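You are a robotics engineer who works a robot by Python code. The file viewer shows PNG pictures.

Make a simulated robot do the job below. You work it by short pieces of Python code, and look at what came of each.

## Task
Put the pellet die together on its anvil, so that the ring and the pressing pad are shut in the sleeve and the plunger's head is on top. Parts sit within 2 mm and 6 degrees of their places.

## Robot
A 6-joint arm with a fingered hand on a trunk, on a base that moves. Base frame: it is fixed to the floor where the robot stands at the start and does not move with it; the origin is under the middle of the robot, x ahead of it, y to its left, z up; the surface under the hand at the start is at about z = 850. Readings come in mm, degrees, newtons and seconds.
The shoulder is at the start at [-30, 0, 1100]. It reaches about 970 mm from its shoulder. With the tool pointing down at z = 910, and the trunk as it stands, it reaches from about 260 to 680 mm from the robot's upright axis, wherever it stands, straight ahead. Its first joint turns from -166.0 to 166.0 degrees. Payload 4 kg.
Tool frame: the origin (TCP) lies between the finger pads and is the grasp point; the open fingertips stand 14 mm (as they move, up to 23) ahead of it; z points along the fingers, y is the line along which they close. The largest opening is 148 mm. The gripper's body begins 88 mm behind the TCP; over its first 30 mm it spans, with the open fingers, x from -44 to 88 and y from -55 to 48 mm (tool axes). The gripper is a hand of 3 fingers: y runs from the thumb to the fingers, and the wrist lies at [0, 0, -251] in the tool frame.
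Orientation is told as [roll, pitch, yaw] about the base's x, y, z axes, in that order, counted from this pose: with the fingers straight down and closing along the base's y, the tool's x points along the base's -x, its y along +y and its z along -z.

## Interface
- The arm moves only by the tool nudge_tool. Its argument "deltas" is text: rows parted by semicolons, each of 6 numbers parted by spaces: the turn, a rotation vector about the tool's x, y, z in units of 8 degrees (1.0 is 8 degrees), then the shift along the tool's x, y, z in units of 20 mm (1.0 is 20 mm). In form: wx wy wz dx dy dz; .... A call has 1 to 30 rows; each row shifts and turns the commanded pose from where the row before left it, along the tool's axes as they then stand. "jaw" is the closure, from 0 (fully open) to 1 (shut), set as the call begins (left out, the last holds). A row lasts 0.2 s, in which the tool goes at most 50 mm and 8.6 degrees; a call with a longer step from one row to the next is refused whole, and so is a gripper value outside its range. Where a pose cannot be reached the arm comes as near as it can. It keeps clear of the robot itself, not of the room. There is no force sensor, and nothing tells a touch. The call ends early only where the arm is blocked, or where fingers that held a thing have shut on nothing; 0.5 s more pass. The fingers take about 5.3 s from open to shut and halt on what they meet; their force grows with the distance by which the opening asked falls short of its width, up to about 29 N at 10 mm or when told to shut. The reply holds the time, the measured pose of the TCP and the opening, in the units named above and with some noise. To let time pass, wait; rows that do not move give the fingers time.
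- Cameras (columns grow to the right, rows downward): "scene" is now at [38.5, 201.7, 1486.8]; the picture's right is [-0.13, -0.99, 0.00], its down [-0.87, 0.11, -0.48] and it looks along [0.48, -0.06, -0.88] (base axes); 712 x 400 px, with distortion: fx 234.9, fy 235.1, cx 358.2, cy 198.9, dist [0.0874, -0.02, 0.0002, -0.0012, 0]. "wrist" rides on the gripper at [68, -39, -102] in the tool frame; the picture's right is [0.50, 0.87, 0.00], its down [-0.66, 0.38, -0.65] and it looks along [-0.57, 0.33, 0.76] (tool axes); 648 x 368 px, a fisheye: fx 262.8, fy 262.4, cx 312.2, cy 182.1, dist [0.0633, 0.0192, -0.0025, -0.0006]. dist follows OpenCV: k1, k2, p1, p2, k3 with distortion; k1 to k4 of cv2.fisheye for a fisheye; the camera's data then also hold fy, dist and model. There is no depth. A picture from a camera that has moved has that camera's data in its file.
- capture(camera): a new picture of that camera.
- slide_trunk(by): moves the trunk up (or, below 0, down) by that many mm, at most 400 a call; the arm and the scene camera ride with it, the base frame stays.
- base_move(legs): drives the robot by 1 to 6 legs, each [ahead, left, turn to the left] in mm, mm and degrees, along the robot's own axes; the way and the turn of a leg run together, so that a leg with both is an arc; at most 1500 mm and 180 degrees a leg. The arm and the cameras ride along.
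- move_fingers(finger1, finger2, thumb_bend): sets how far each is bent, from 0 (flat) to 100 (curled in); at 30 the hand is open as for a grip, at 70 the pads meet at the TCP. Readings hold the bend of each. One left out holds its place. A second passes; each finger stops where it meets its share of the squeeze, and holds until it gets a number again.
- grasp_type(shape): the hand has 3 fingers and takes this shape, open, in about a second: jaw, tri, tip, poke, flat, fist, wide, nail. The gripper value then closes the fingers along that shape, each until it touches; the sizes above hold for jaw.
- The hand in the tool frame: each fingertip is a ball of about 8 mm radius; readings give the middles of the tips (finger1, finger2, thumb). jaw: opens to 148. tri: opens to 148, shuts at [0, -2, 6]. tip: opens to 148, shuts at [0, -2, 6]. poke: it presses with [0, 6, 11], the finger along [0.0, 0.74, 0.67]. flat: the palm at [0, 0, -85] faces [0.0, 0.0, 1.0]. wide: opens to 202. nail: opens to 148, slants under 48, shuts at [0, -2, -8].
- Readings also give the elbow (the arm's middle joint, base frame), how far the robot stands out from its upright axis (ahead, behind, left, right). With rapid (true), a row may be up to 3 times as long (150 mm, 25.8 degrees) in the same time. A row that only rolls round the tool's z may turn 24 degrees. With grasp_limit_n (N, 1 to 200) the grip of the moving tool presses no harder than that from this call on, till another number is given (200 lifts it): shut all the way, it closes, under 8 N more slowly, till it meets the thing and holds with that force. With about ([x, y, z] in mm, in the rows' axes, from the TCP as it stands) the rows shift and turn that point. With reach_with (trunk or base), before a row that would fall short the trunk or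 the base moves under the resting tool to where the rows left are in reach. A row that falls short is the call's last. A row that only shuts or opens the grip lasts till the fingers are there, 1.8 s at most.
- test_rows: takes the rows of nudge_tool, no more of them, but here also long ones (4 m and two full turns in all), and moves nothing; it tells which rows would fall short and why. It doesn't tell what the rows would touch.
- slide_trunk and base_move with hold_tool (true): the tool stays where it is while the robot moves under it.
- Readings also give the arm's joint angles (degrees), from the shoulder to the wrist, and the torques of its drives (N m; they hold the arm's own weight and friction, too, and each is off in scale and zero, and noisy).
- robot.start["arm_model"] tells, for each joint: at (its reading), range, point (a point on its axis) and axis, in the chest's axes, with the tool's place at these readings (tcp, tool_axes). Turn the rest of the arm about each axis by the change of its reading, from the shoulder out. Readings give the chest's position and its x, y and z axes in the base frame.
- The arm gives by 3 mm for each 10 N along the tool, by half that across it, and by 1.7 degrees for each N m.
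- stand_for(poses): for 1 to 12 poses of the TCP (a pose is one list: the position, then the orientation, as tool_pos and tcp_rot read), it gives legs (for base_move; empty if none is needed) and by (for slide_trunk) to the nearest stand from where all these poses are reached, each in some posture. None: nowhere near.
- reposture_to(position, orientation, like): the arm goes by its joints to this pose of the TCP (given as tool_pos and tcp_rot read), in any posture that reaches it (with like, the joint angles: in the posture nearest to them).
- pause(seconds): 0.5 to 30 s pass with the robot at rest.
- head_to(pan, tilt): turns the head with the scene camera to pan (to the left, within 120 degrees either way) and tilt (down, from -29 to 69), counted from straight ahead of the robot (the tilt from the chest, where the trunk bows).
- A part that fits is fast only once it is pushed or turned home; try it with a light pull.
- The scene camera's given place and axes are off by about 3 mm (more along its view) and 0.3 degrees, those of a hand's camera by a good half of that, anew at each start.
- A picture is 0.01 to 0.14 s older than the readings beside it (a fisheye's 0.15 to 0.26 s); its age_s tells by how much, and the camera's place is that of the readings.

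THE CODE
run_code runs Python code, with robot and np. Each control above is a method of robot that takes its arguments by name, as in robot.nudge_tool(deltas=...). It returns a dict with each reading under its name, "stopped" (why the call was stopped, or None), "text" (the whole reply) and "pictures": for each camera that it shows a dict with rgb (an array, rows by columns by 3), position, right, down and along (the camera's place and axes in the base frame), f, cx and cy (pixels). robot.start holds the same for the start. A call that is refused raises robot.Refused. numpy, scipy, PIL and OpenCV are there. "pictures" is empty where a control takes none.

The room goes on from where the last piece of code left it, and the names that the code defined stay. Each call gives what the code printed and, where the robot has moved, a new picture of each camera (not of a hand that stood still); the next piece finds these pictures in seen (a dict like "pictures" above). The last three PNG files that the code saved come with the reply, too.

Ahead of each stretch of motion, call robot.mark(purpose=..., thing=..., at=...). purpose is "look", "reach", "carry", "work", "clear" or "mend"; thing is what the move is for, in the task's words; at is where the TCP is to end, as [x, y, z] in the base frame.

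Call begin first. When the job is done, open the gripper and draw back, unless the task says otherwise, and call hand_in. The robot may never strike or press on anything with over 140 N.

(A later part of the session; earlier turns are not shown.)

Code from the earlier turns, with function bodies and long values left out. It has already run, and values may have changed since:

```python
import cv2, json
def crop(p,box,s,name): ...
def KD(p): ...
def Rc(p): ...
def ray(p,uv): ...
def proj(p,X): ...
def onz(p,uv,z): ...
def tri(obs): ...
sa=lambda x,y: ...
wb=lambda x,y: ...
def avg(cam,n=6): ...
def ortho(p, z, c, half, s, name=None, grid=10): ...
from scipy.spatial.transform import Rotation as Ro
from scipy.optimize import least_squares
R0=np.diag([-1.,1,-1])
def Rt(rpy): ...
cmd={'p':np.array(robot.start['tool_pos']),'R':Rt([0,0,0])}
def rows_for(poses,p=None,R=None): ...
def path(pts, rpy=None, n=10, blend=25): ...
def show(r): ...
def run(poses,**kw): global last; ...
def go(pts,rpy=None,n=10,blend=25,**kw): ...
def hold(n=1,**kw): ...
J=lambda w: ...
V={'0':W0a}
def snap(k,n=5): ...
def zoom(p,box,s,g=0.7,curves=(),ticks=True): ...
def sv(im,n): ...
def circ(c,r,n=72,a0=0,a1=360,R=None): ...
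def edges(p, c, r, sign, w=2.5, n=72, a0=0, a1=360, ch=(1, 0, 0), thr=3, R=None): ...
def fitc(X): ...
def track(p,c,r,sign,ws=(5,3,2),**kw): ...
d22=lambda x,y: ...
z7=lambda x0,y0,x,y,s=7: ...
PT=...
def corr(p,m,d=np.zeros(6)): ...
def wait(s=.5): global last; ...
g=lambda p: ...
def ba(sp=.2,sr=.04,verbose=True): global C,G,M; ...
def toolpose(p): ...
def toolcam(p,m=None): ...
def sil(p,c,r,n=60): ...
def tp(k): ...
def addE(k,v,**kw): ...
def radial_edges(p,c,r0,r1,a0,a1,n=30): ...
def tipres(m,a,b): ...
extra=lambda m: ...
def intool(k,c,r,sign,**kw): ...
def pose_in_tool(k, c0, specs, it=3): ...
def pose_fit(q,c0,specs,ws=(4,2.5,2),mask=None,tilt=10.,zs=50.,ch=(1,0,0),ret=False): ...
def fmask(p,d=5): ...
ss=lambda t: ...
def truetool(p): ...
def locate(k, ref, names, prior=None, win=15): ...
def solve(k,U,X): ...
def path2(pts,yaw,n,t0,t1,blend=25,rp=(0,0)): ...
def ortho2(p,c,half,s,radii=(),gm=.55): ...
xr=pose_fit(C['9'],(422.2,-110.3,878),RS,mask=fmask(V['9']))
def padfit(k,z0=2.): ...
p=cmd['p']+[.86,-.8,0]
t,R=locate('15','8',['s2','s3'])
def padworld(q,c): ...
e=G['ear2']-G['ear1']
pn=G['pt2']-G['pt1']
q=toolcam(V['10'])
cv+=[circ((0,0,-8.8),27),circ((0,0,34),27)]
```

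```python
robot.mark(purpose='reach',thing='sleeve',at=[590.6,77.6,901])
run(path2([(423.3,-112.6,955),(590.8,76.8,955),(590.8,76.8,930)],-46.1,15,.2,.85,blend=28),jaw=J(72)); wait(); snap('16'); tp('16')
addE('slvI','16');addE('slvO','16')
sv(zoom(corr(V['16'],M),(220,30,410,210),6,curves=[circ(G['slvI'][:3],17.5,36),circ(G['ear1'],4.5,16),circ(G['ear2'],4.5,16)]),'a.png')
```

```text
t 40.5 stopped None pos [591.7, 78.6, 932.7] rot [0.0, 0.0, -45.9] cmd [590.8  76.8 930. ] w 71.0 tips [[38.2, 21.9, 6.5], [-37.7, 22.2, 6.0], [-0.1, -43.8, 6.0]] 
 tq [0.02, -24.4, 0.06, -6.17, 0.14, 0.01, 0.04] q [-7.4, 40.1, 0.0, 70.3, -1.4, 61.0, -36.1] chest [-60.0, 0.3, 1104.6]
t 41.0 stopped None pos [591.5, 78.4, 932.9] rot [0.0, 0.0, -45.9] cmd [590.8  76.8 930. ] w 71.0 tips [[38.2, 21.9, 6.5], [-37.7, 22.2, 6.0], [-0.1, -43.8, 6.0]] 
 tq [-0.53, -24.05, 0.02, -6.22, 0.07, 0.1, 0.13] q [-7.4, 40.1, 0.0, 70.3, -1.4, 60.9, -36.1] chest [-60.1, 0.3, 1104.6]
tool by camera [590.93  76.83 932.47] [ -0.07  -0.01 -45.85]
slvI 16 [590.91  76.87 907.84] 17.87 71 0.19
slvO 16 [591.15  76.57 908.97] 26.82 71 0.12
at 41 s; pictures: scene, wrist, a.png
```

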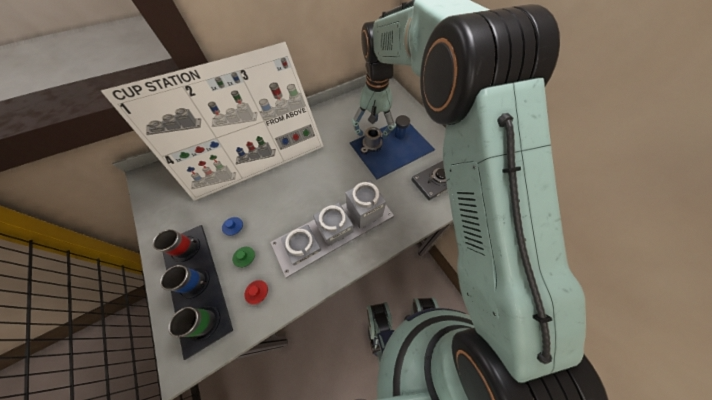

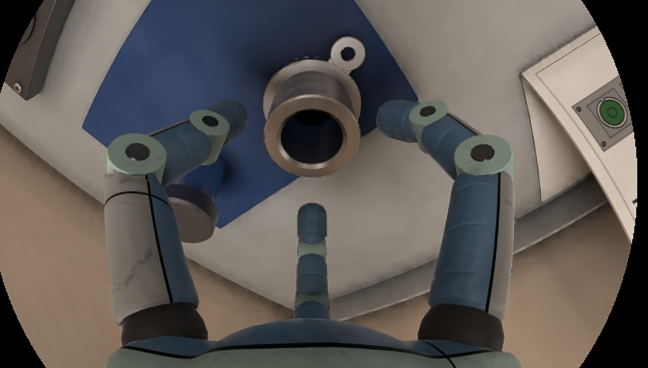

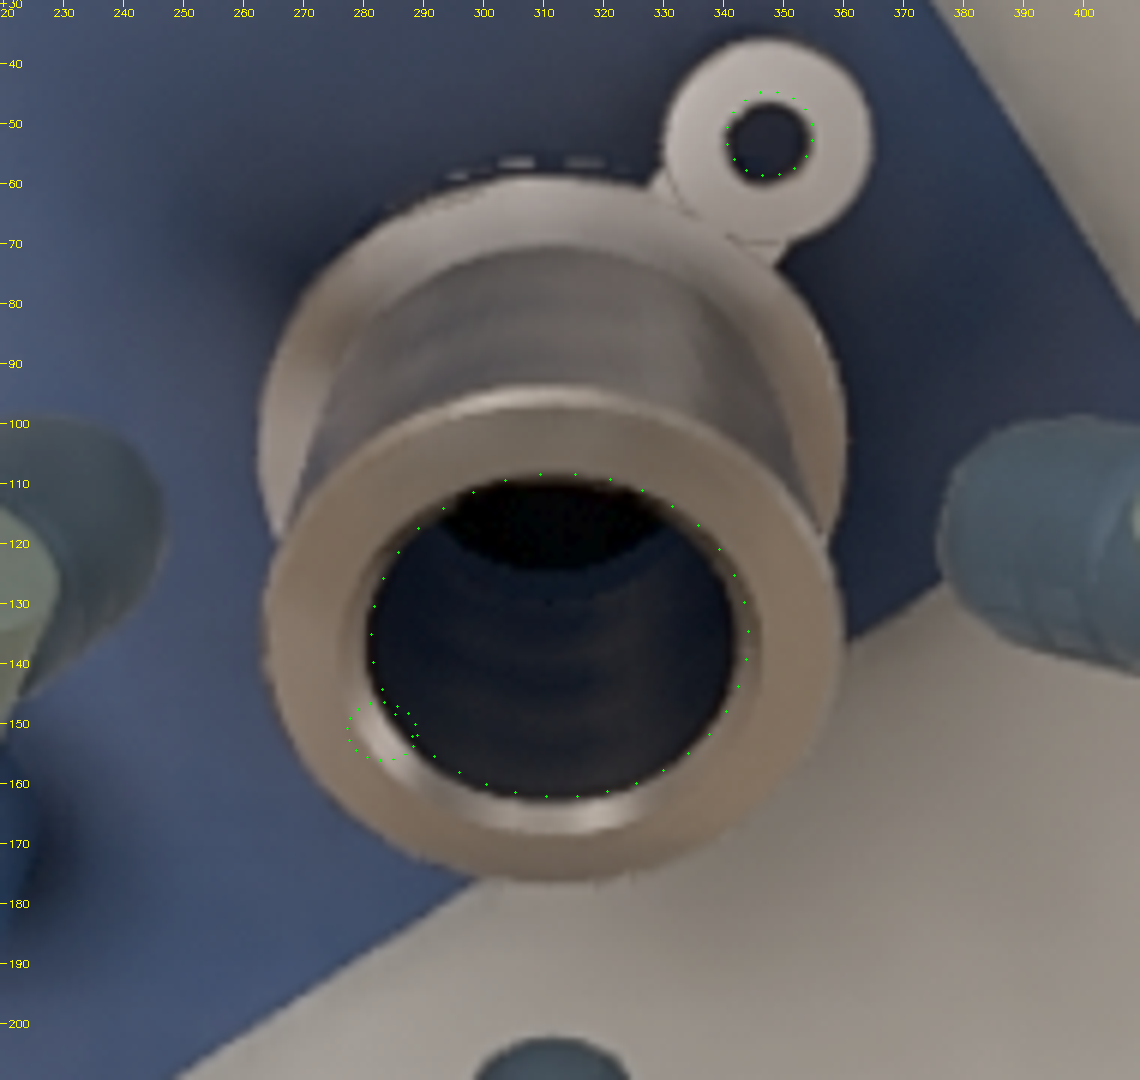

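```python
PT['ear1']['16']=z7(220,30,768,142,6)
go([(590.8,76.8,899)],n=5,jaw=J(62))
hold(1,jaw=1,grasp_limit_n=26); snap('17'); tp('17')
robot.mark(purpose='carry',thing='sleeve',at=[422.6,-110.3,918])
go([(590.8,76.8,915)],n=4); wait(); snap('18'); tp('18')
sv(np.hstack([zoom(V[k],(235,35,395,225),4.6) for k in('17','18')]),'a.png')
```

```text
t 42.3 stopped None pos [591.6, 78.0, 899.3] rot [0.0, 0.0, -45.9] cmd [590.8  76.8 899. ] w 61.6 tips [[34.1, 20.3, 6.4], [-33.2, 19.5, 5.5], [0.0, -38.5, 5.7]] 
 tq [-0.74, -24.4, -0.08, -5.86, 0.03, 0.01, 0.14] q [-7.3, 42.3, 0.0, 71.6, -1.4, 57.4, -36.1] chest [-60.1, 0.3, 1104.6]
t 44.1 stopped None pos [591.1, 77.8, 900.1] rot [-0.1, 0.0, -46.0] cmd [590.8  76.8 899. ] w 49.8 tips [[26.6, 15.8, 5.3], [-27.0, 15.8, 6.4], [-0.4, -31.2, 5.2]] 
 tq [-0.36, -25.71, -0.12, -6.97, -0.02, 0.05, 0.02] q [-7.3, 42.3, 0.0, 71.7, -1.4, 57.3, -35.9] chest [-60.0, 0.3, 1104.6]
tool by camera [591.52  79.21 899.92] [ -0.04  -0.04 -46.02]
t 45.9 stopped None pos [590.8, 77.3, 916.0] rot [-0.2, 0.0, -45.9] cmd [590.8  76.8 915. ] w 49.5 tips [[26.6, 15.8, 5.3], [-27.0, 15.8, 6.4], [-0.4, -31.2, 5.2]] 
 tq [-1.01, -29.51, -0.07, -8.31, 0.0, 0.02, 0.14] q [-7.3, 41.0, 0.0, 71.2, -1.4, 59.2, -36.2] chest [-59.6, 0.4, 1104.7]
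t 46.4 stopped None pos [590.9, 77.4, 916.2] rot [-0.2, 0.0, -45.9] cmd [590.8  76.8 915. ] w 49.5 tips [[26.6, 15.8, 5.3], [-27.0, 15.8, 6.4], [-0.4, -31.2, 5.2]] 
 tq [-0.73, -29.0, -0.22, -8.5, 0.05, 0.08, 0.1] q [-7.3, 41.0, 0.0, 71.2, -1.4, 59.2, -36.2] chest [-59.6, 0.4, 1104.7]
tool by camera [590.14  77.46 915.76] [ -0.09  -0.01 -45.96]
at 46 s; pictures: scene, wrist, a.png
```

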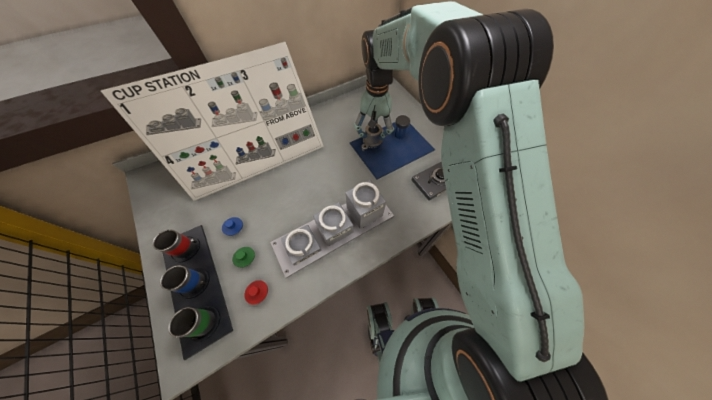

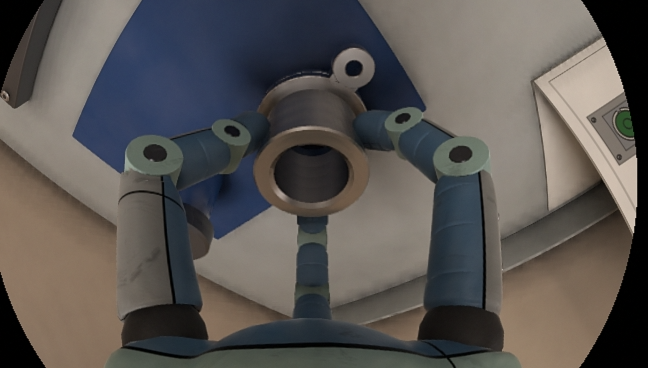

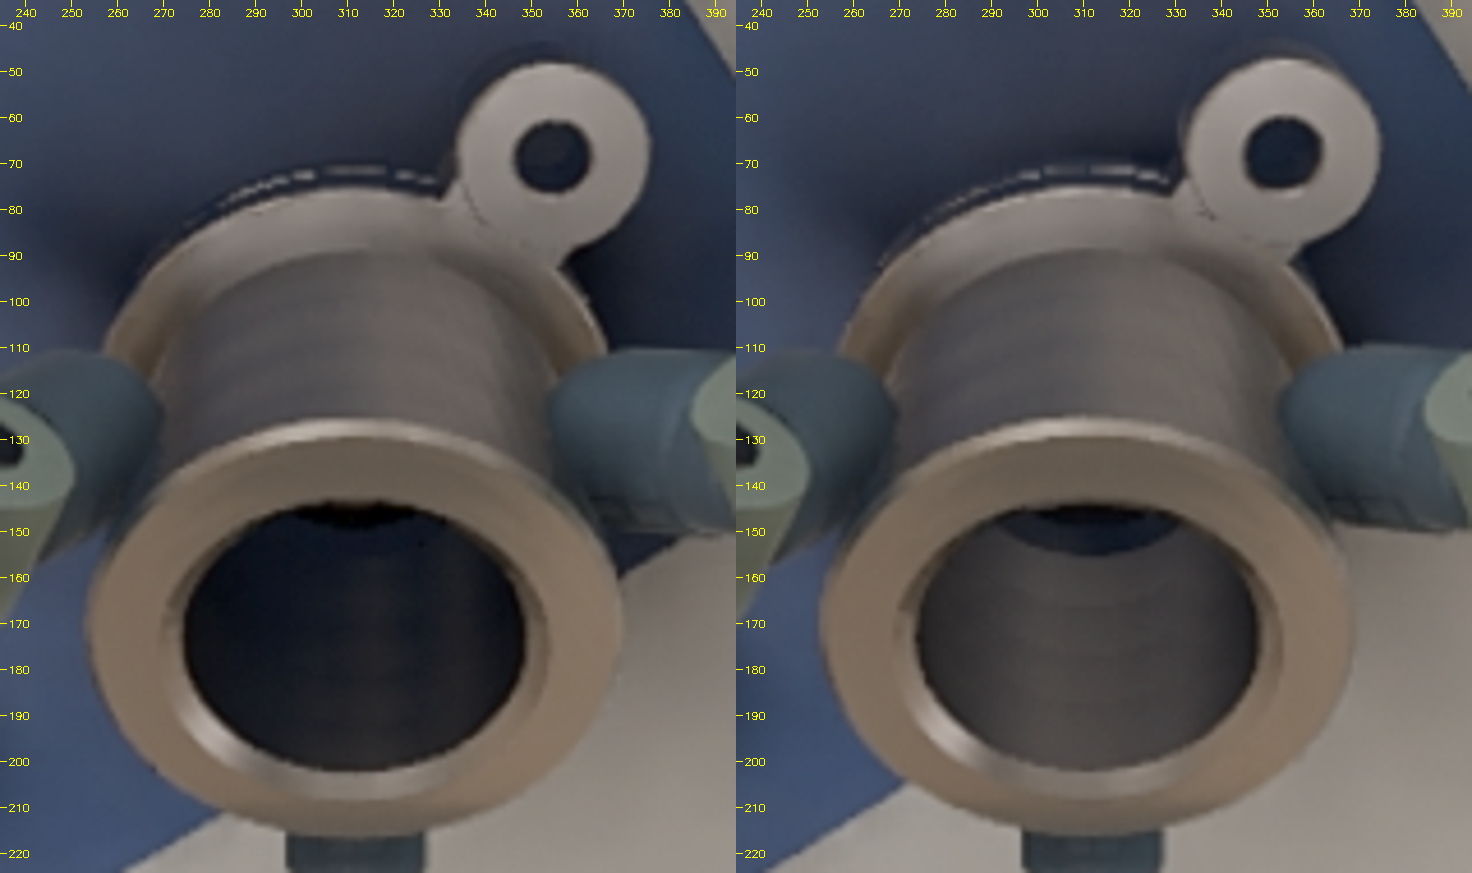

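```python
run(path2([(585,76.8,988),(422.5,-111.5,982),(422.5,-111.5,956)],-66.6,16,.25,.85,blend=35)); wait(); snap('19'); tp('19')
q=corr(V['19'],M)
sv(zoom(q,(200,0,460,225),5,curves=[circ(G[k],2.5,12) for k in('pt1','pt2','s1','s2','s3','s4')]),'a.png')
```

```text
t 50.1 stopped None pos [422.3, -110.6, 957.6] rot [0.1, 0.1, -66.7] cmd [ 422.5 -111.5  956. ] w 49.5 tips [[25.7, 15.3, 4.3], [-27.9, 16.1, 6.3], [0.0, -31.6, 5.1]] 
 tq [1.03, -19.83, -0.12, -7.54, 0.12, 0.01, 0.07] q [14.5, 16.3, 0.0, 109.8, 3.4, 45.3, -40.1] chest [-59.7, 0.3, 1104.7]
t 50.6 stopped None pos [422.5, -110.8, 957.6] rot [0.2, 0.1, -66.8] cmd [ 422.5 -111.5  956. ] w 49.5 tips [[25.7, 15.3, 4.3], [-27.9, 16.1, 6.3], [0.0, -31.6, 5.1]] 
 tq [0.69, -20.6, -0.12, -7.44, -0.01, 0.06, 0.12] q [14.6, 16.3, 0.0, 109.7, 3.5, 45.4, -40.1] chest [-59.7, 0.2, 1104.6]
tool by camera [ 421.38 -110.45  957.63] [  0.32   0.24 -66.66]
at 51 s; pictures: scene, wrist, a.png
```

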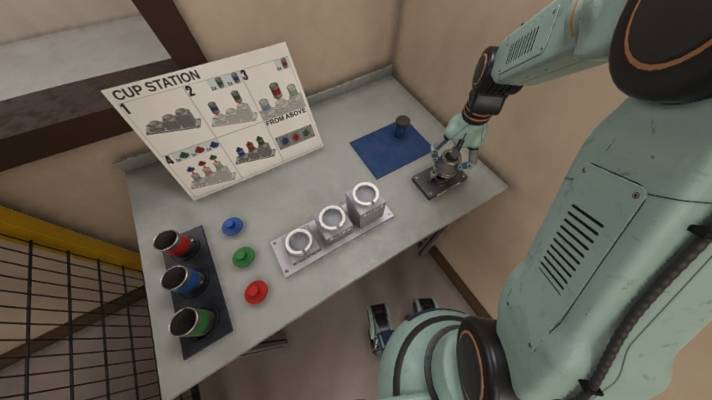

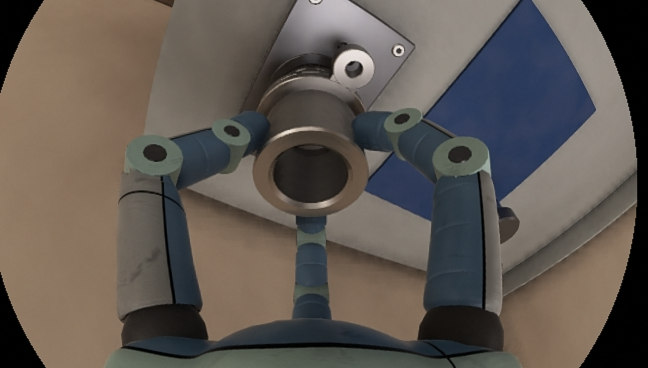

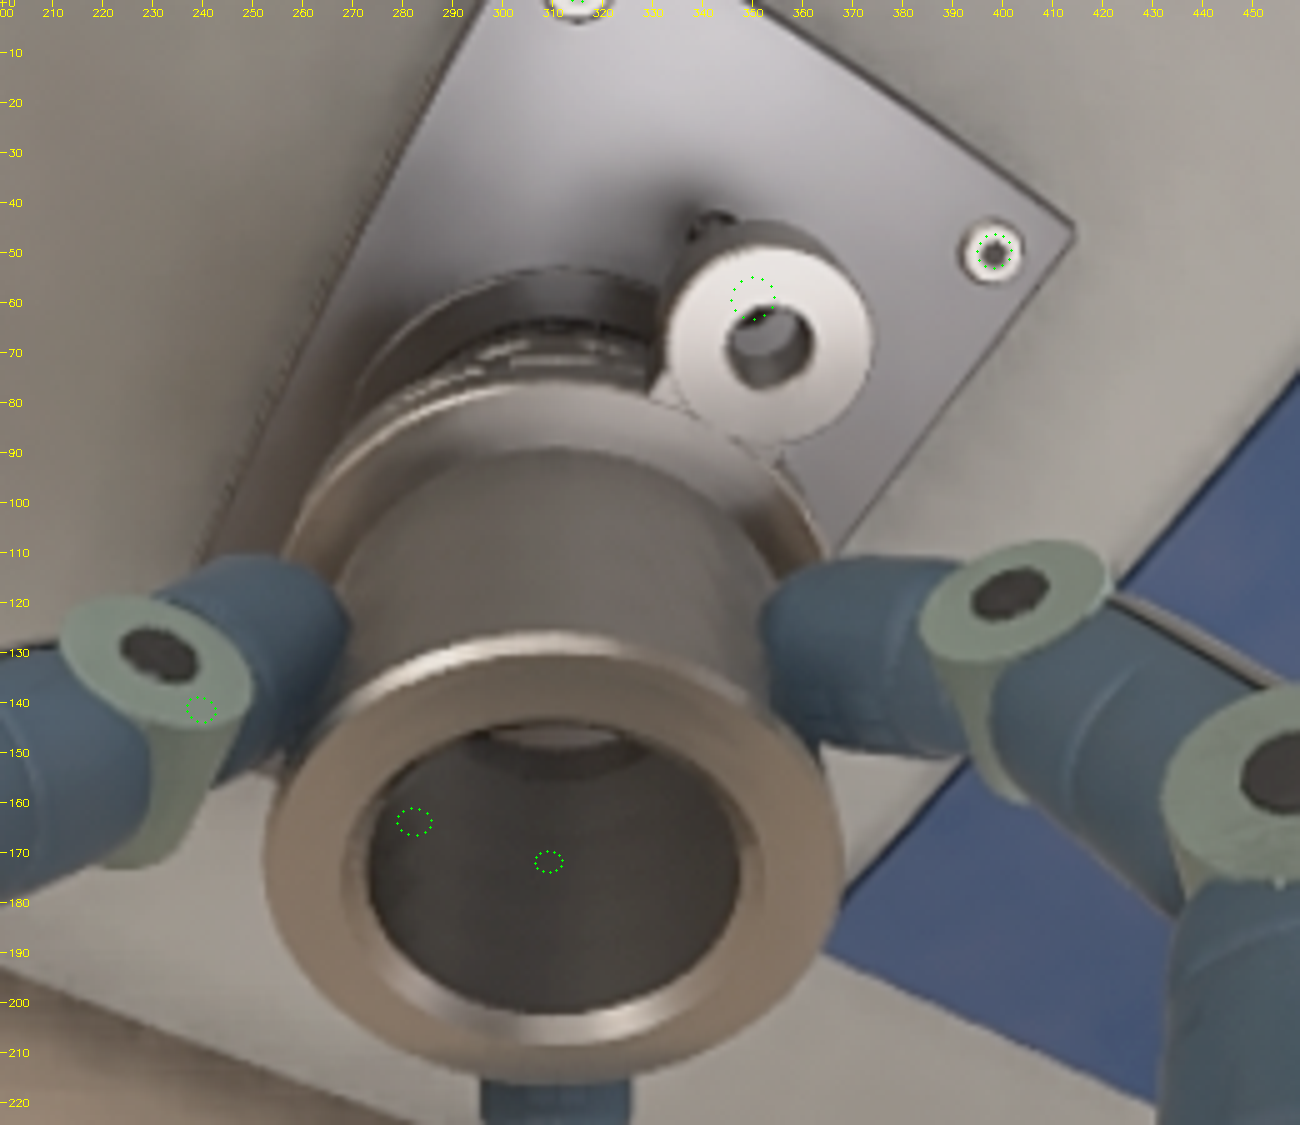

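```python
ba(sp=.9,sr=.08)
# sleeve frame: origin on the axis at the ears' top, x toward the near ear, z up; angles are counted from the near ear
H=G['slvO'][2]-(G['ear1'][2]+G['ear2'][2])/2;print(H)
def sleeve_specs(H): return [((0,0,H-.3),27.05,1,-10,70),((0,0,H+.6),26.2,1,130,195),((0,0,H+.6),26.2,1,225,290),((0,0,H-1.4),17.6,-1,110,310),((43.9,0,0),4.5,-1,0,360),((43.9,0,0),10.9,1,-110,110),((0,0,0),27.05,-1,-5,65)]
def sleevefit(q,x0,specs,tilt=3.,ws=(3,2)):
    x=np.array(x0,float)
    RR=lambda x:Ro.from_rotvec([x[3],x[4],0],degrees=True).as_matrix()@Ro.from_euler('z',x[5],degrees=True).as_matrix()
    for w in ws:
        R=RR(x);Es=[edges(q,x[:3]+R@c,r,sg,w,30,a0,a1,R=R,thr=3) for c,r,sg,a0,a1 in specs]
        def f(x,raw=False):
            R=RR(x);n=R[:,2];o=[]
            for E,(c,r,*_) in zip(Es,specs):
                if not len(E): o.append(np.zeros(1));continue
                c=x[:3]+R@c;D=ray(q,E);X=q['position']+D*(((c-q['position'])@n)/(D@n))[:,None];e=np.linalg.norm(X-c,axis=1)-r;o.append(e if raw else np.sign(e)*np.sqrt(np.log1p((e/.2)**2))*.5)
            return o if raw else np.r_[np.concatenate(o),x[3:5]/tilt]
        x=least_squares(f,x).x
    print('sleeve',x,[len(E) for E in Es],np.array([np.median(e) for e in f(x,True)]));return x,RR(x)
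SP=sleeve_specs(H)
for k in('16','17','18','19'):
    q=corr(V[k],M);t,R=truetool(q);yaw=Ro.from_matrix(R@R0).as_euler('xyz',degrees=True)[2]
    for tl in(3,.01):
        x,Rs=sleevefit(q,[*t[:2],866.9 if k=='16' else t[2]-33,0,0,yaw+180],SP,tl);print('    in tool',R.T@(x[:3]-t),x[5]-180-yaw)
```

```text
cost 111.6 mount [-0.39  1.56  1.63  0.06 -0.21  0.05] [0.24 0.24 0.28 0.08 0.09 0.08]
0 [ 0.37  0.29 -0.33 -0.03 -0.01 -0.03]
1 [-1.87 -0.15  3.45  0.   -0.04 -0.67]
2 [-4.67  1.63  4.18  0.    0.06 -1.04]
2b [ 0.42  0.18  1.    0.   -0.01  0.02]
3 [ 0.19  0.29  0.42  0.01 -0.    0.01]
7 [ 0.64  0.16  0.45 -0.03  0.07  0.06]
8 [-0.28 -0.61 -0.47  0.03 -0.01 -0.02]
10 [-0.74 -0.97 -1.19  0.02 -0.03 -0.01]
16 [-0.26  0.59 -0.28 -0.02 -0.02 -0.01]
mat1 [609.9  156.3  852.75] [1.01 1.02 1.19] [0.7, 0.2, 0.3, 0.4]
s1 [427.97 -38.35 872.16] [0.51 0.46 0.93] [0.1, 0.2, 0.2, 0.1]
s3 [ 416.98 -181.97  872.64] [0.49 0.63 0.78] [0.1, 0.3, 0.1, 0.2, 0.3, 0.2]
s4 [ 478.9  -154.95  872.55] [0.53 0.57 0.77] [0.2, 0.0, 0.1, 0.1]
pt2 [ 440.21 -150.57  905.16] [0.47 0.53 0.64] [0.7, 0.4, 0.2, 0.2, 0.1, 0.2, 0.1]
pt1 [405.18 -70.1  904.93] [0.46 0.44 0.77] [0.0, 0.2, 0.0, 0.1]
ear2 [620.51  45.63 867.08] [0.91 0.52 0.92] [0.3, 0.5, 0.2, 0.2, 0.5, 0.2, 0.3]
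ear1 [560.33 109.18 866.64] [0.68 0.58 0.9 ] [0.2, 0.0, 0.1]
s2 [366.02 -65.38 872.07] [0.52 0.68 1.22] [0.2, 0.1]
ringO [552.81 -56.8  863.13  25.5 ] [0.58 0.44 0.85 0.12]
ringI [552.45 -56.54 863.65  17.31] [0.59 0.44 0.87 0.09]
slvI [590.65  77.44 908.01  17.47] [0.66 0.48 0.66 0.08]
slvO [590.45  77.36 909.36  26.72] [0.66 0.48 0.67 0.11]
pad [527.21  23.97 872.95  17.09] [0.5  0.4  0.66 0.06]
42.49354578769055
tool [590.93  76.83 932.47] [ -0.07  -0.01 -45.85] minus cmd [168.43 188.33 -23.53]
sleeve [591.88  77.15 866.6    0.74  -0.47 134.7 ] [30, 30, 9, 30, 30, 30, 29] [-0.03  0.06  0.32 -0.19 -0.03 -0.07 -0.16]
    in tool [-0.43  0.99 65.86] 0.54388506142935
sleeve [591.53  76.72 866.64   0.    -0.   133.92] [30, 30, 9, 30, 30, 30, 30] [-0.02  0.06  0.32 -0.13 -0.03 -0.01 -0.36]
    in tool [-0.48  0.44 65.83] -0.22811948637568946
tool [591.52  79.21 899.92] [ -0.04  -0.04 -46.02] minus cmd [169.02 190.71 -56.08]
sleeve [593.06  79.49 866.41   0.74  -0.34 134.7 ] [30, 23, 1, 30, 30, 30, 20] [-0.01  0.18 -0.26 -0.2  -0.08 -0.01 -0.17]
    in tool [-0.84  1.33 33.51] 0.725069624129361
sleeve [592.71  79.07 866.5    0.     0.   133.94] [30, 22, 2, 30, 30, 30, 20] [-0.05  0.06 -0.31 -0.13 -0.08  0.05 -0.44]
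    in tool [-0.9   0.79 33.42] -0.03731776129370701
tool [590.14  77.46 915.76] [ -0.09  -0.01 -45.96] minus cmd [167.64 188.96 -40.24]
sleeve [591.54  77.65 881.96   1.03  -0.25 135.59] [30, 15, 1, 30, 30, 30, 20] [ 0.    0.35 -0.21 -0.15  0.04  0.05 -0.14]
    in tool [-0.83  1.19 33.79] 1.5481367028172741
sleeve [591.22  77.1  882.18   0.     0.   134.71] [30, 15, 2, 30, 30, 30, 21] [-0.07  0.15 -0.14 -0.16  0.03  0.16 -0.32]
    in tool [-1.01  0.58 33.58] 0.6696401682571178
tool [ 421.38 -110.45  957.63] [  0.32   0.24 -66.66] minus cmd [-1.12  1.05  1.63]
sleeve [ 422.83 -111.42  923.34    0.96   -0.44  113.91] [30, 1, 3, 30, 30, 30, 23] [ 0.01 -0.3   0.38  0.    0.   -0.03 -0.12]
    in tool [-1.6   0.75 34.28] 0.5619972168260716
sleeve [ 422.37 -111.77  923.66    0.      0.    113.08] [29, 0, 4, 30, 30, 30, 23] [-0.2   0.    0.06 -0.05  0.05  0.06 -0.09]
    in tool [-1.74  0.2  33.96] -0.26172065572829695
at 51 s; pictures: none, as the robot has not moved
```

```python
def warpmatch(k,ref,X,half=9,s=6):
    # match flat patches around X between two views; returns the pixel of X in view k
    q=corr(V[k],M);A=cv2.cvtColor(ortho(C[ref],X[2],X,half,s,grid=0),cv2.COLOR_RGB2GRAY).astype(np.float32);B=cv2.cvtColor(ortho(q,X[2],X,half+5,s,grid=0),cv2.COLOR_RGB2GRAY).astype(np.float32)
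    r=cv2.matchTemplate(B,A,cv2.TM_CCOEFF_NORMED);i,j=np.unravel_index(r.argmax(),r.shape);d=np.array([-(i/s-5),-(j/s-5),0]);print('match',r.max().round(2),d);return proj(q,X+d)[0]
Xc=onz(C['7'],z7(180,10,1240,222,5),869.5)[0];Xm=onz(C['7'],z7(180,10,915,997,5),853)[0]
X=[G['s1'],Xc,G['mat1']];U=[warpmatch('19','7',x,h) for x,h in zip(X,(7,6,14))]
rim=np.r_[(G['pt1']+G['pt2'])[:2]/2,871.8]
E7=edges(C['7'],rim,34,-1,2,30,140,200,thr=1);r7=np.median(np.hypot(*(onz(C['7'],E7,rim[2])-rim)[:,:2].T))
E=edges(corr(V['19'],M),rim,34,-1,2.5,30,140,200,thr=1);print(r7,len(E7),len(E))
s=least_squares(lambda d:np.r_[(proj(corr(V['19'],M,d),X)-U).ravel()/.3,(np.hypot(*(onz(corr(V['19'],M,d),E,rim[2])-rim)[:,:2].T)-r7)/1.,d/[1,1,1,.08,.08,.08]],np.zeros(6),loss='soft_l1')
C['19']=corr(V['19'],M,s.x);print(s.x,s.fun[:6]*.3);t,R=truetool(C['19'])
x,Rs=sleevefit(C['19'],[*t[:2],t[2]-34,0,0,113.3],SP,.01);print('pins',rim,np.degrees(np.arctan2(*(G['pt1']-G['pt2'])[1::-1])),'ear',x[:3]+Rs@[43.9,0,0],G['pt1'],'far ear',x[:3]-Rs@[43.9,0,0],G['pt2'])
sv(zoom(C['19'],(270,0,420,100),9,curves=[circ(G[k],2.5,12) for k in('pt1','s1','s2')]+[circ(G['s2']-[0,0,1.5],4.8,24),circ((*G['pt1'][:2],869.5),4,24),circ(rim,r7)]),'a.png')
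```

```text
match 0.97 [ 0.5  -0.17  0.  ]
match 0.95 [ 0.83 -0.    0.  ]
match 0.99 [0.83 1.   0.  ]
33.39316957518729 24 30
[-0.32  0.07 -0.28  0.02 -0.02  0.03] [ 0.3  -0.18 -0.07 -0.46 -0.21  0.15]
tool [ 421.   -110.46  957.34] [  0.29   0.23 -66.69] minus cmd [-1.5   1.04  1.34]
sleeve [ 421.99 -111.78  923.36    0.      0.    113.1 ] [30, 0, 4, 30, 30, 30, 23] [-0.2   0.    0.05 -0.05  0.04  0.06 -0.11]
pins [ 422.7  -110.34  871.8 ] 113.52518460032142 ear [404.77 -71.4  923.36] [405.18 -70.1  904.93] far ear [ 439.22 -152.16  923.36] [ 440.21 -150.57  905.16]
at 51 s; pictures: a.png
```

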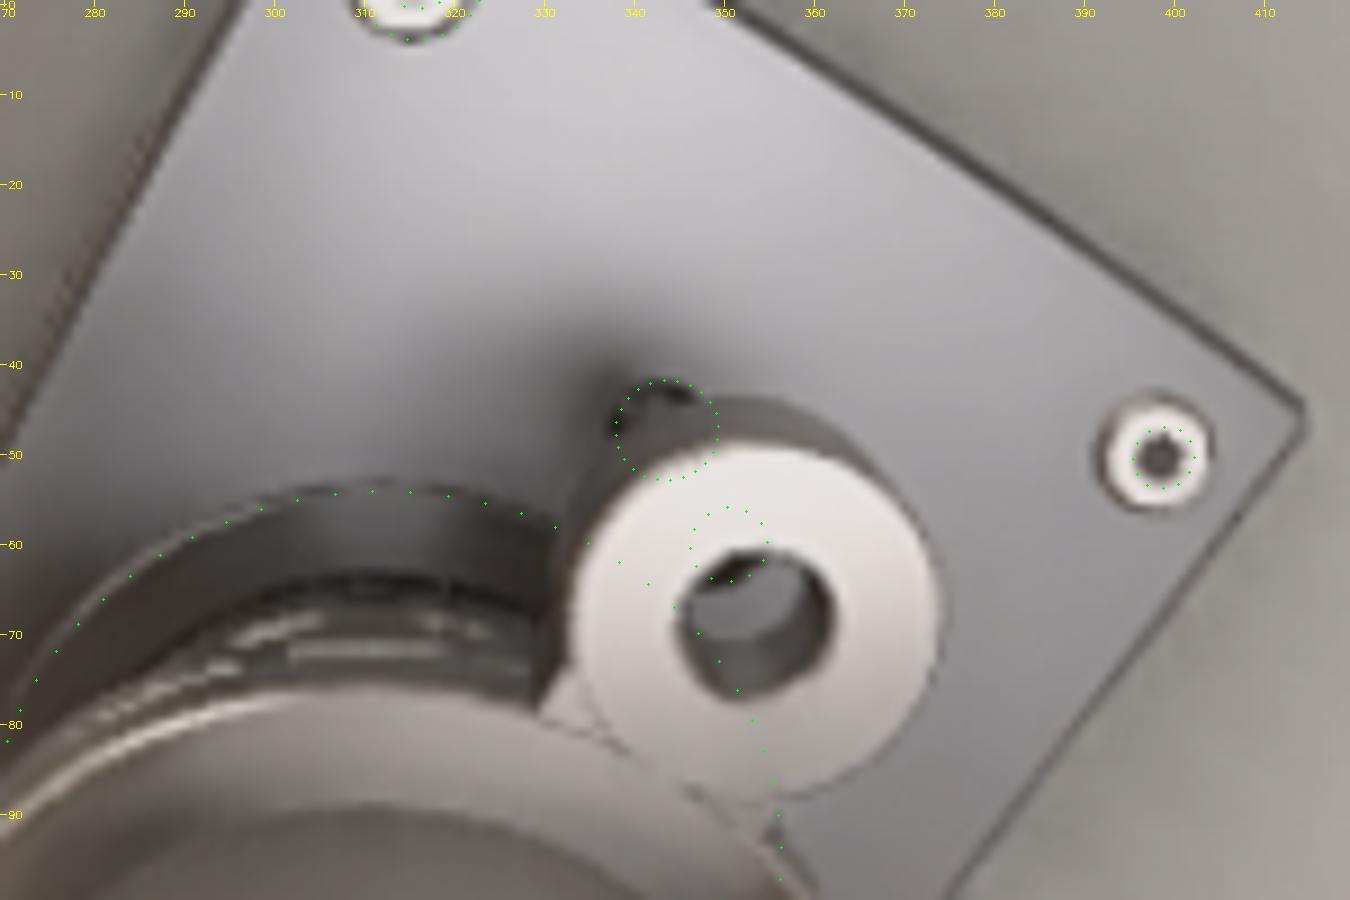

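```python
robot.mark(purpose='carry',thing='sleeve',at=[421.7,-109,917])
p=cmd['p']+[.55,1.55,0];Q=Rt([-.3,-.15,-66.1])
run([(p+[0,0,-d],Q) for d in(1,3,5.5,8,10.5,13,15)]); wait(); snap('20'); tp('20')
def loc2(k):
    X=[G['s1'],Xc,G['mat1']];U=[warpmatch(k,'7',x,h) for x,h in zip(X,(7,6,14))];return solve(k,U,X)
t,R=loc2('20')
x,Rs=sleevefit(C['20'],[*t[:2],t[2]-34,0,0,113.3],SP,.01);print('in tool',R.T@(x[:3]-t))
sv(zoom(C['20'],(240,0,420,225),5,curves=[circ(G[k],2.5,12) for k in('pt1','s1','s2')]),'a.png')
```

```text
t 52.4 stopped None pos [422.8, -109.8, 942.0] rot [-0.1, -0.3, -66.3] cmd [ 423.05 -109.95  941.  ] w 49.5 tips [[25.7, 15.3, 4.3], [-27.9, 16.1, 6.3], [0.0, -31.6, 5.1]] 
 tq [0.63, -20.98, -0.04, -7.47, 0.23, -0.15, 0.07] q [14.0, 17.9, 0.0, 110.1, 2.7, 43.4, -39.6] chest [-59.8, 0.2, 1104.6]
t 52.9 stopped None pos [422.8, -109.8, 942.0] rot [-0.1, -0.2, -66.2] cmd [ 423.05 -109.95  941.  ] w 49.5 tips [[25.7, 15.3, 4.3], [-27.9, 16.1, 6.3], [0.0, -31.6, 5.1]] 
 tq [0.45, -20.93, -0.02, -7.66, 0.1, -0.21, 0.13] q [14.0, 17.9, 0.0, 110.1, 2.7, 43.4, -39.6] chest [-59.8, 0.2, 1104.6]
tool by camera [ 422.99 -109.04  942.29] [  0.    -0.32 -66.25]
match 0.98 [ 0.67 -0.    0.  ]
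match 0.97 [0.83 0.17 0.  ]
match 0.99 [ 0.5 -0.   0. ]
shift [-0.73 -0.09 -0.   -0.01  0.    0.01] res px [ 0.1  0.  -0.2 -0.1  0.   0.1]
tool [ 422.25 -109.12  942.28] [  0.    -0.32 -66.26] minus cmd [-0.8   0.83  1.28]
sleeve [ 423.39 -110.56  908.04    0.      0.    114.  ] [29, 0, 5, 30, 30, 30, 23] [-0.03  0.    0.92 -0.05 -0.05  0.01 -0.14]
in tool [-1.58  0.46 34.24]
at 53 s; pictures: scene, wrist, a.png
```

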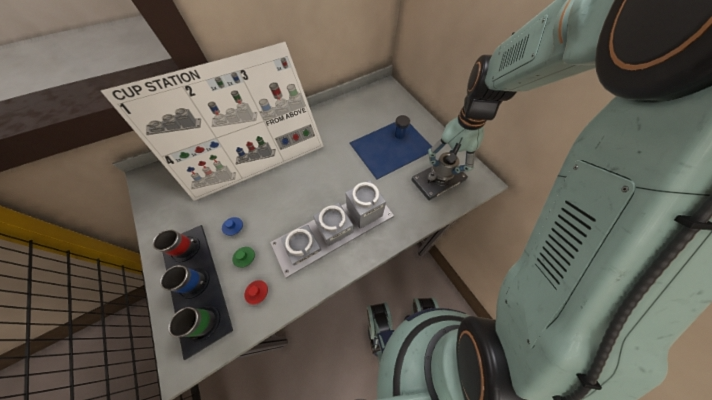

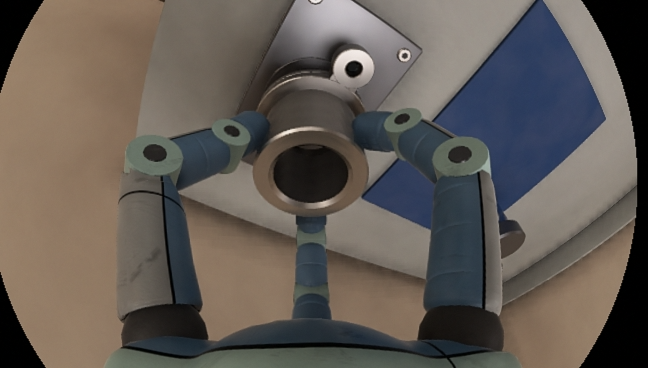

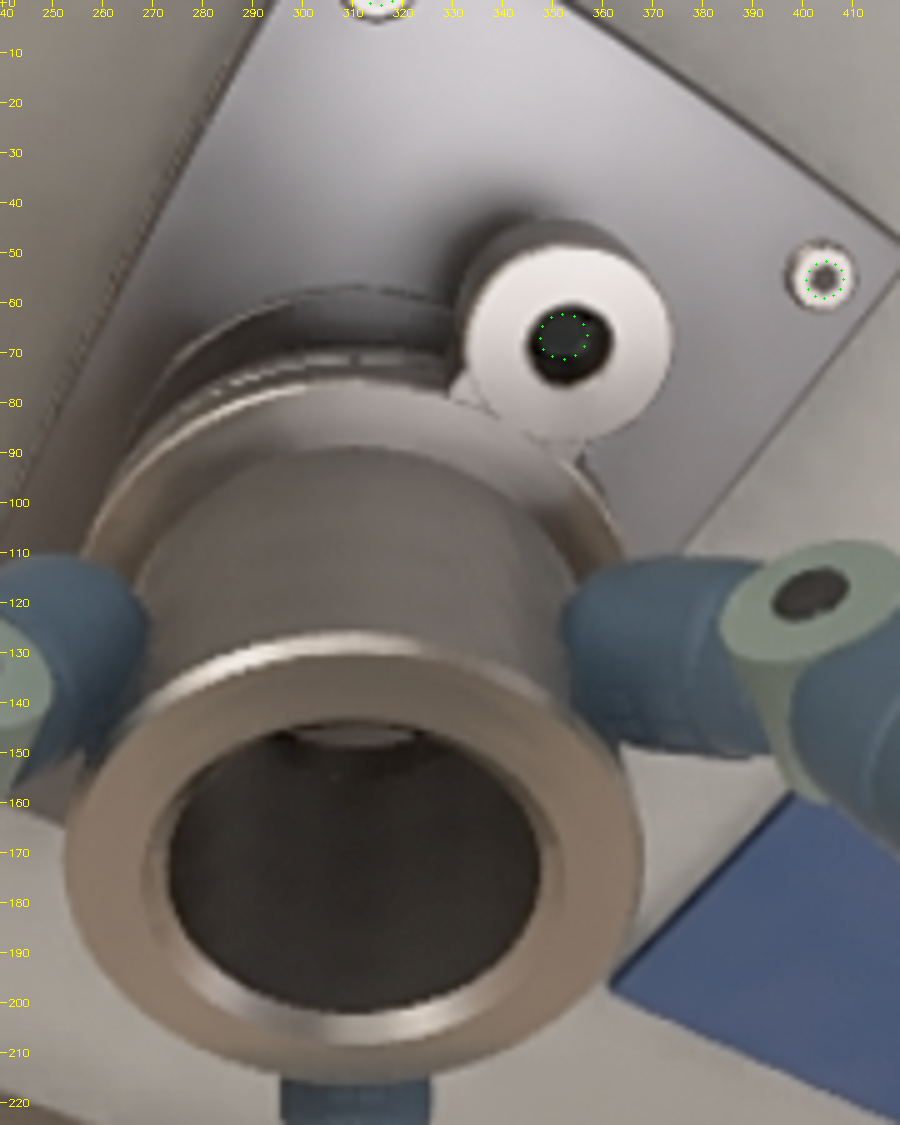

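```python
p=cmd['p']+[-.6,0.05,0];Q=Rt([-.3,-.05,-66.2])
run([(p+[0,0,-d],Q) for d in(1.5,4.5,8,11,13.5,16,18,20,22,23.5,24.7,25.5)]); wait(); snap('21'); tp('21')
t,R=loc2('21')
x,Rs=sleevefit(C['21'],[422.7,-110.3,t[2]-34,0,0,113.5],SP,.01);print('in tool',R.T@(x[:3]-t));sleevefit(C['21'],x,SP,3)
sv(zoom(C['21'],(240,0,420,225),5,curves=[circ(G[k],2.5,12) for k in('pt1','s1','s2')]),'a.png')
```

```text
t 55.5 stopped None pos [423.0, -110.8, 918.9] rot [0.0, -0.3, -66.3] cmd [ 422.45 -109.9   915.5 ] w 49.5 tips [[26.7, 15.3, 4.1], [-27.9, 16.1, 6.3], [0.0, -31.6, 5.1]] 
 tq [0.49, -19.16, 0.02, -6.09, -0.09, 0.12, 0.12] q [14.0, 20.3, 0.0, 111.2, 2.9, 39.9, -39.7] chest [-59.9, 0.3, 1104.7]
t 56.0 stopped None pos [423.0, -110.8, 918.9] rot [0.0, -0.3, -66.3] cmd [ 422.45 -109.9   915.5 ] w 49.5 tips [[26.7, 15.3, 4.1], [-27.9, 16.1, 6.3], [0.0, -31.6, 5.1]] 
 tq [0.58, -19.06, -0.08, -5.78, 0.05, 0.05, 0.08] q [14.0, 20.3, 0.0, 111.2, 2.9, 39.9, -39.7] chest [-59.9, 0.3, 1104.6]
tool by camera [ 421.82 -108.82  918.23] [  0.    -0.45 -66.32]
match 0.96 [0.33 0.17 0.  ]
match 0.97 [0.17 0.17 0.  ]
match 0.95 [-0. -1.  0.]
shift [-0.46 -0.35  0.45 -0.01  0.   -0.08] res px [-0.1 -0.1 -0.   0.2  0.2 -0.1]
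tool [ 421.43 -109.07  918.68] [  0.01  -0.44 -66.24] minus cmd [-1.02  0.83  3.18]
sleeve [ 422.52 -110.44  884.58   -0.     -0.    114.12] [30, 1, 6, 30, 21, 30, 21] [ 0.06  0.06 -0.6  -0.01  0.17 -0.01 -0.23]
in tool [-1.43  0.44 34.12]
sleeve [ 422.79 -110.42  884.56    0.01   -0.37  114.4 ] [30, 1, 6, 30, 21, 30, 21] [ 0.    0.08 -0.7  -0.03  0.19  0.01 -0.16]
at 56 s; pictures: scene, wrist, a.png
```

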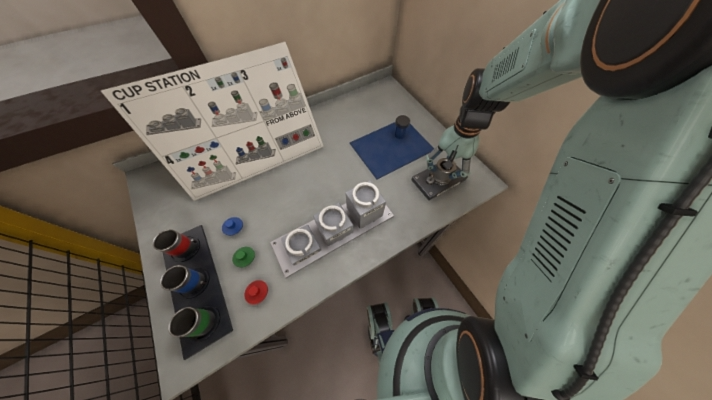

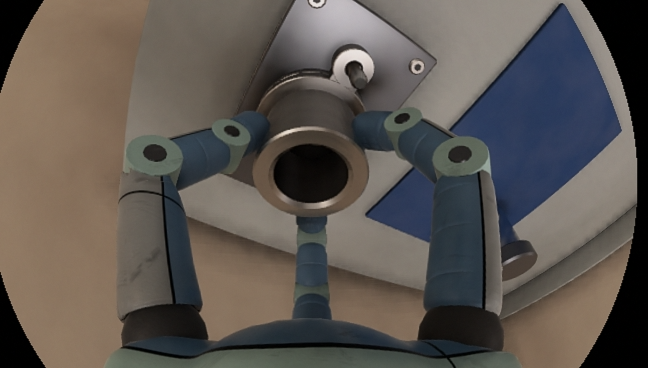

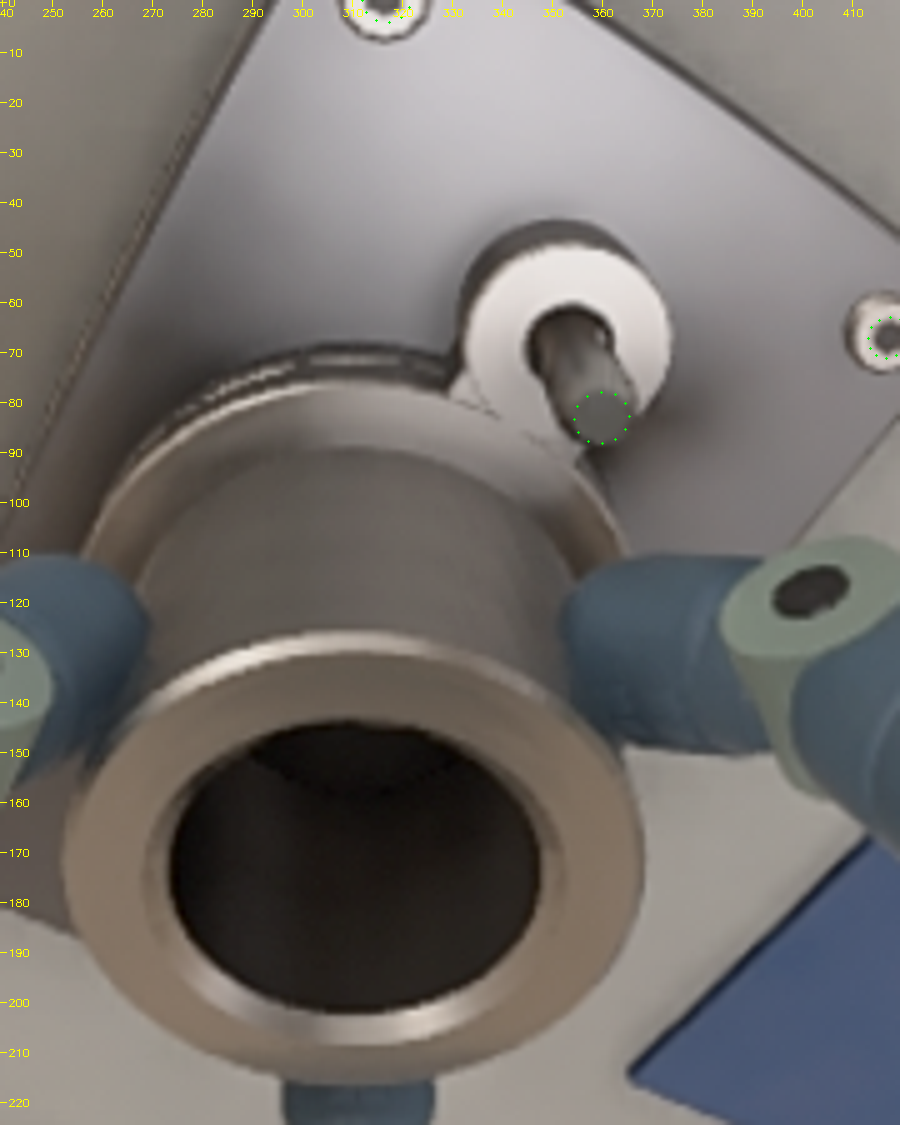

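```python
obs=[(C['0'],wb(324,835)),(C['1'],z7(270,80,421,730,6)),(C['2'],z7(350,100,428,585)),(C['7'],z7(460,80,257,905,5))]
pl,e=tri(obs);print(pl,e)
cv=lambda:[circ(pl,22.5,36),circ(pl-[0,0,1.7],24.2,36),circ(pl-[0,0,14],24.2,36),circ((*pl[:2],855.5),17.2,36)]
sv(np.hstack([zoom(C['2b'],(355,100,465,220),5,curves=cv()),zoom(C['7'],(455,180,545,300),5,curves=cv()),zoom(C['10'],(195,195,290,315),5,curves=cv())]),'a.png')
```

```text
[618.16 -24.85 923.36] [1.1, 0.5, 0.3, 1.3]
at 56 s; pictures: a.png
```

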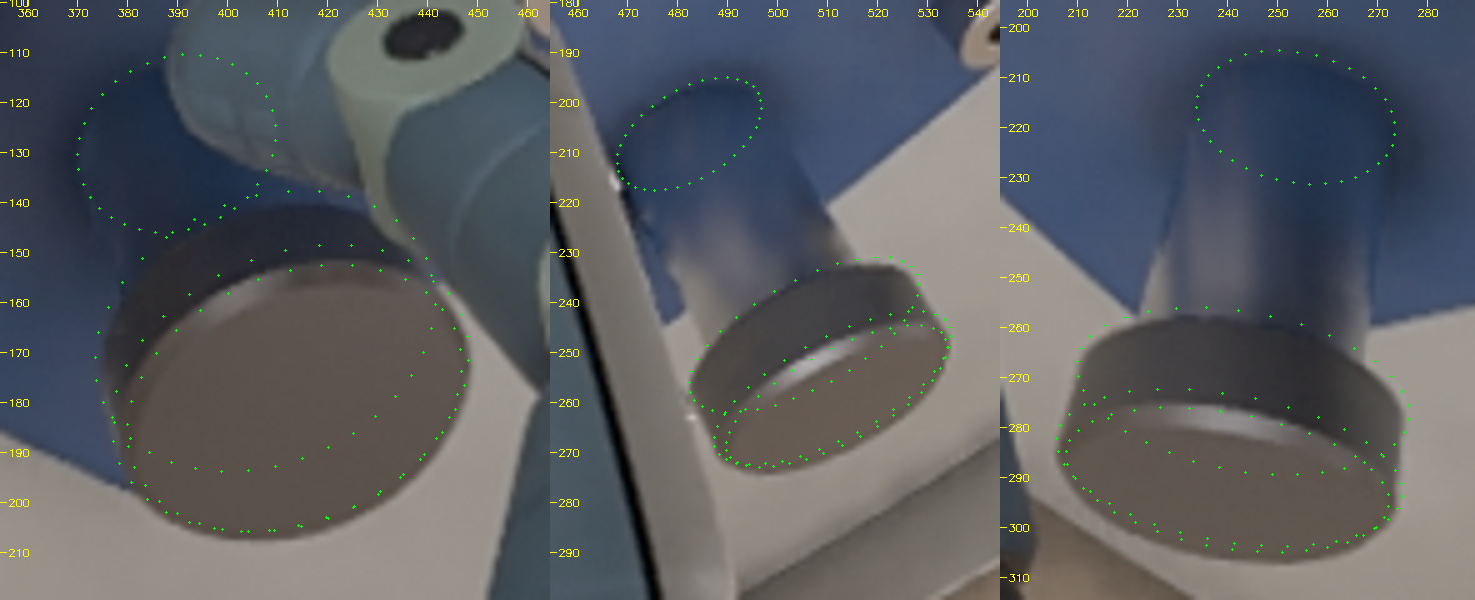

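```python
robot.mark(purpose='clear',thing='sleeve',at=[421.5,-109,919])
hold(1,jaw=J(67)); snap('22'); t,R=loc2('22')
xs,Rs=sleevefit(C['22'],[422.7,-110.3,884.5,0,0,113.5],SP,.01);sleevefit(C['22'],xs,SP,3)
if abs(xs[2]-884.3)<1.5:
    robot.mark(purpose='reach',thing='plunger',at=[617.3,-25,924])
    go([(422.45,-109.9,972),(617.5,-25.8,972),(617.5,-25.8,947)],[0,0,-66.2],n=14,blend=25); wait(); snap('23'); tp('23')
    pl=np.array([617.3,-25,926]);sv(zoom(corr(V['23'],M),(220,50,410,210),6,curves=cv()),'b.png')
sv(zoom(C['22'],(220,20,420,225),5),'a.png')
```

```text
t 57.0 stopped None pos [422.2, -109.2, 917.0] rot [0.0, -0.3, -66.2] cmd [ 422.45 -109.9   915.5 ] w 67.8 tips [[35.8, 21.4, 6.6], [-36.2, 20.7, 6.1], [0.0, -42.1, 6.0]] 
 tq [0.63, -17.29, -0.12, -4.89, 0.09, 0.08, 0.08] q [14.0, 20.4, 0.0, 111.2, 2.9, 39.7, -39.8] chest [-60.1, 0.3, 1104.6]
match 0.94 [0.83 0.67 0.  ]
match 0.96 [0.83 0.67 0.  ]
match 0.94 [2.17 1.   0.  ]
shift [-0.52 -0.6  -0.41  0.02 -0.03 -0.09] res px [-0.1  0.   0.   0.1  0.1 -0.3]
tool [ 421.71 -109.15  917.81] [  0.03  -0.34 -66.16] minus cmd [-0.74  0.75  2.31]
sleeve [ 422.58 -110.45  884.78   -0.     -0.    114.09] [29, 0, 3, 30, 21, 30, 22] [ 0.03  0.   -0.47 -0.    0.25  0.01 -0.25]
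sleeve [ 422.86 -110.39  884.68    0.14   -0.32  114.43] [29, 0, 3, 30, 21, 30, 21] [-0.    0.   -0.62 -0.05  0.25  0.   -0.18]
t 60.1 stopped None pos [617.9, -24.1, 949.7] rot [0.0, 0.1, -66.3] cmd [617.5 -25.8 947. ] w 68.0 tips [[35.8, 21.4, 6.6], [-36.2, 20.7, 6.1], [0.0, -42.1, 6.0]] 
 tq [0.32, -25.19, 0.0, -6.3, 0.14, -0.02, 0.04] q [2.3, 42.6, 0.0, 62.3, 0.5, 66.3, -26.1] chest [-59.9, 0.3, 1104.6]
t 60.6 stopped None pos [617.8, -24.2, 950.2] rot [0.1, 0.1, -66.3] cmd [617.5 -25.8 947. ] w 68.0 tips [[35.8, 21.4, 6.6], [-36.2, 20.7, 6.1], [0.0, -42.1, 6.0]] 
 tq [0.07, -24.89, -0.13, -6.48, 0.06, 0.05, 0.1] q [2.3, 42.5, 0.0, 62.4, 0.5, 66.3, -26.2] chest [-60.1, 0.3, 1104.6]
tool by camera [617.23 -24.59 949.09] [  0.25   0.07 -66.23]
at 61 s; pictures: scene, wrist, b.png, a.png
```

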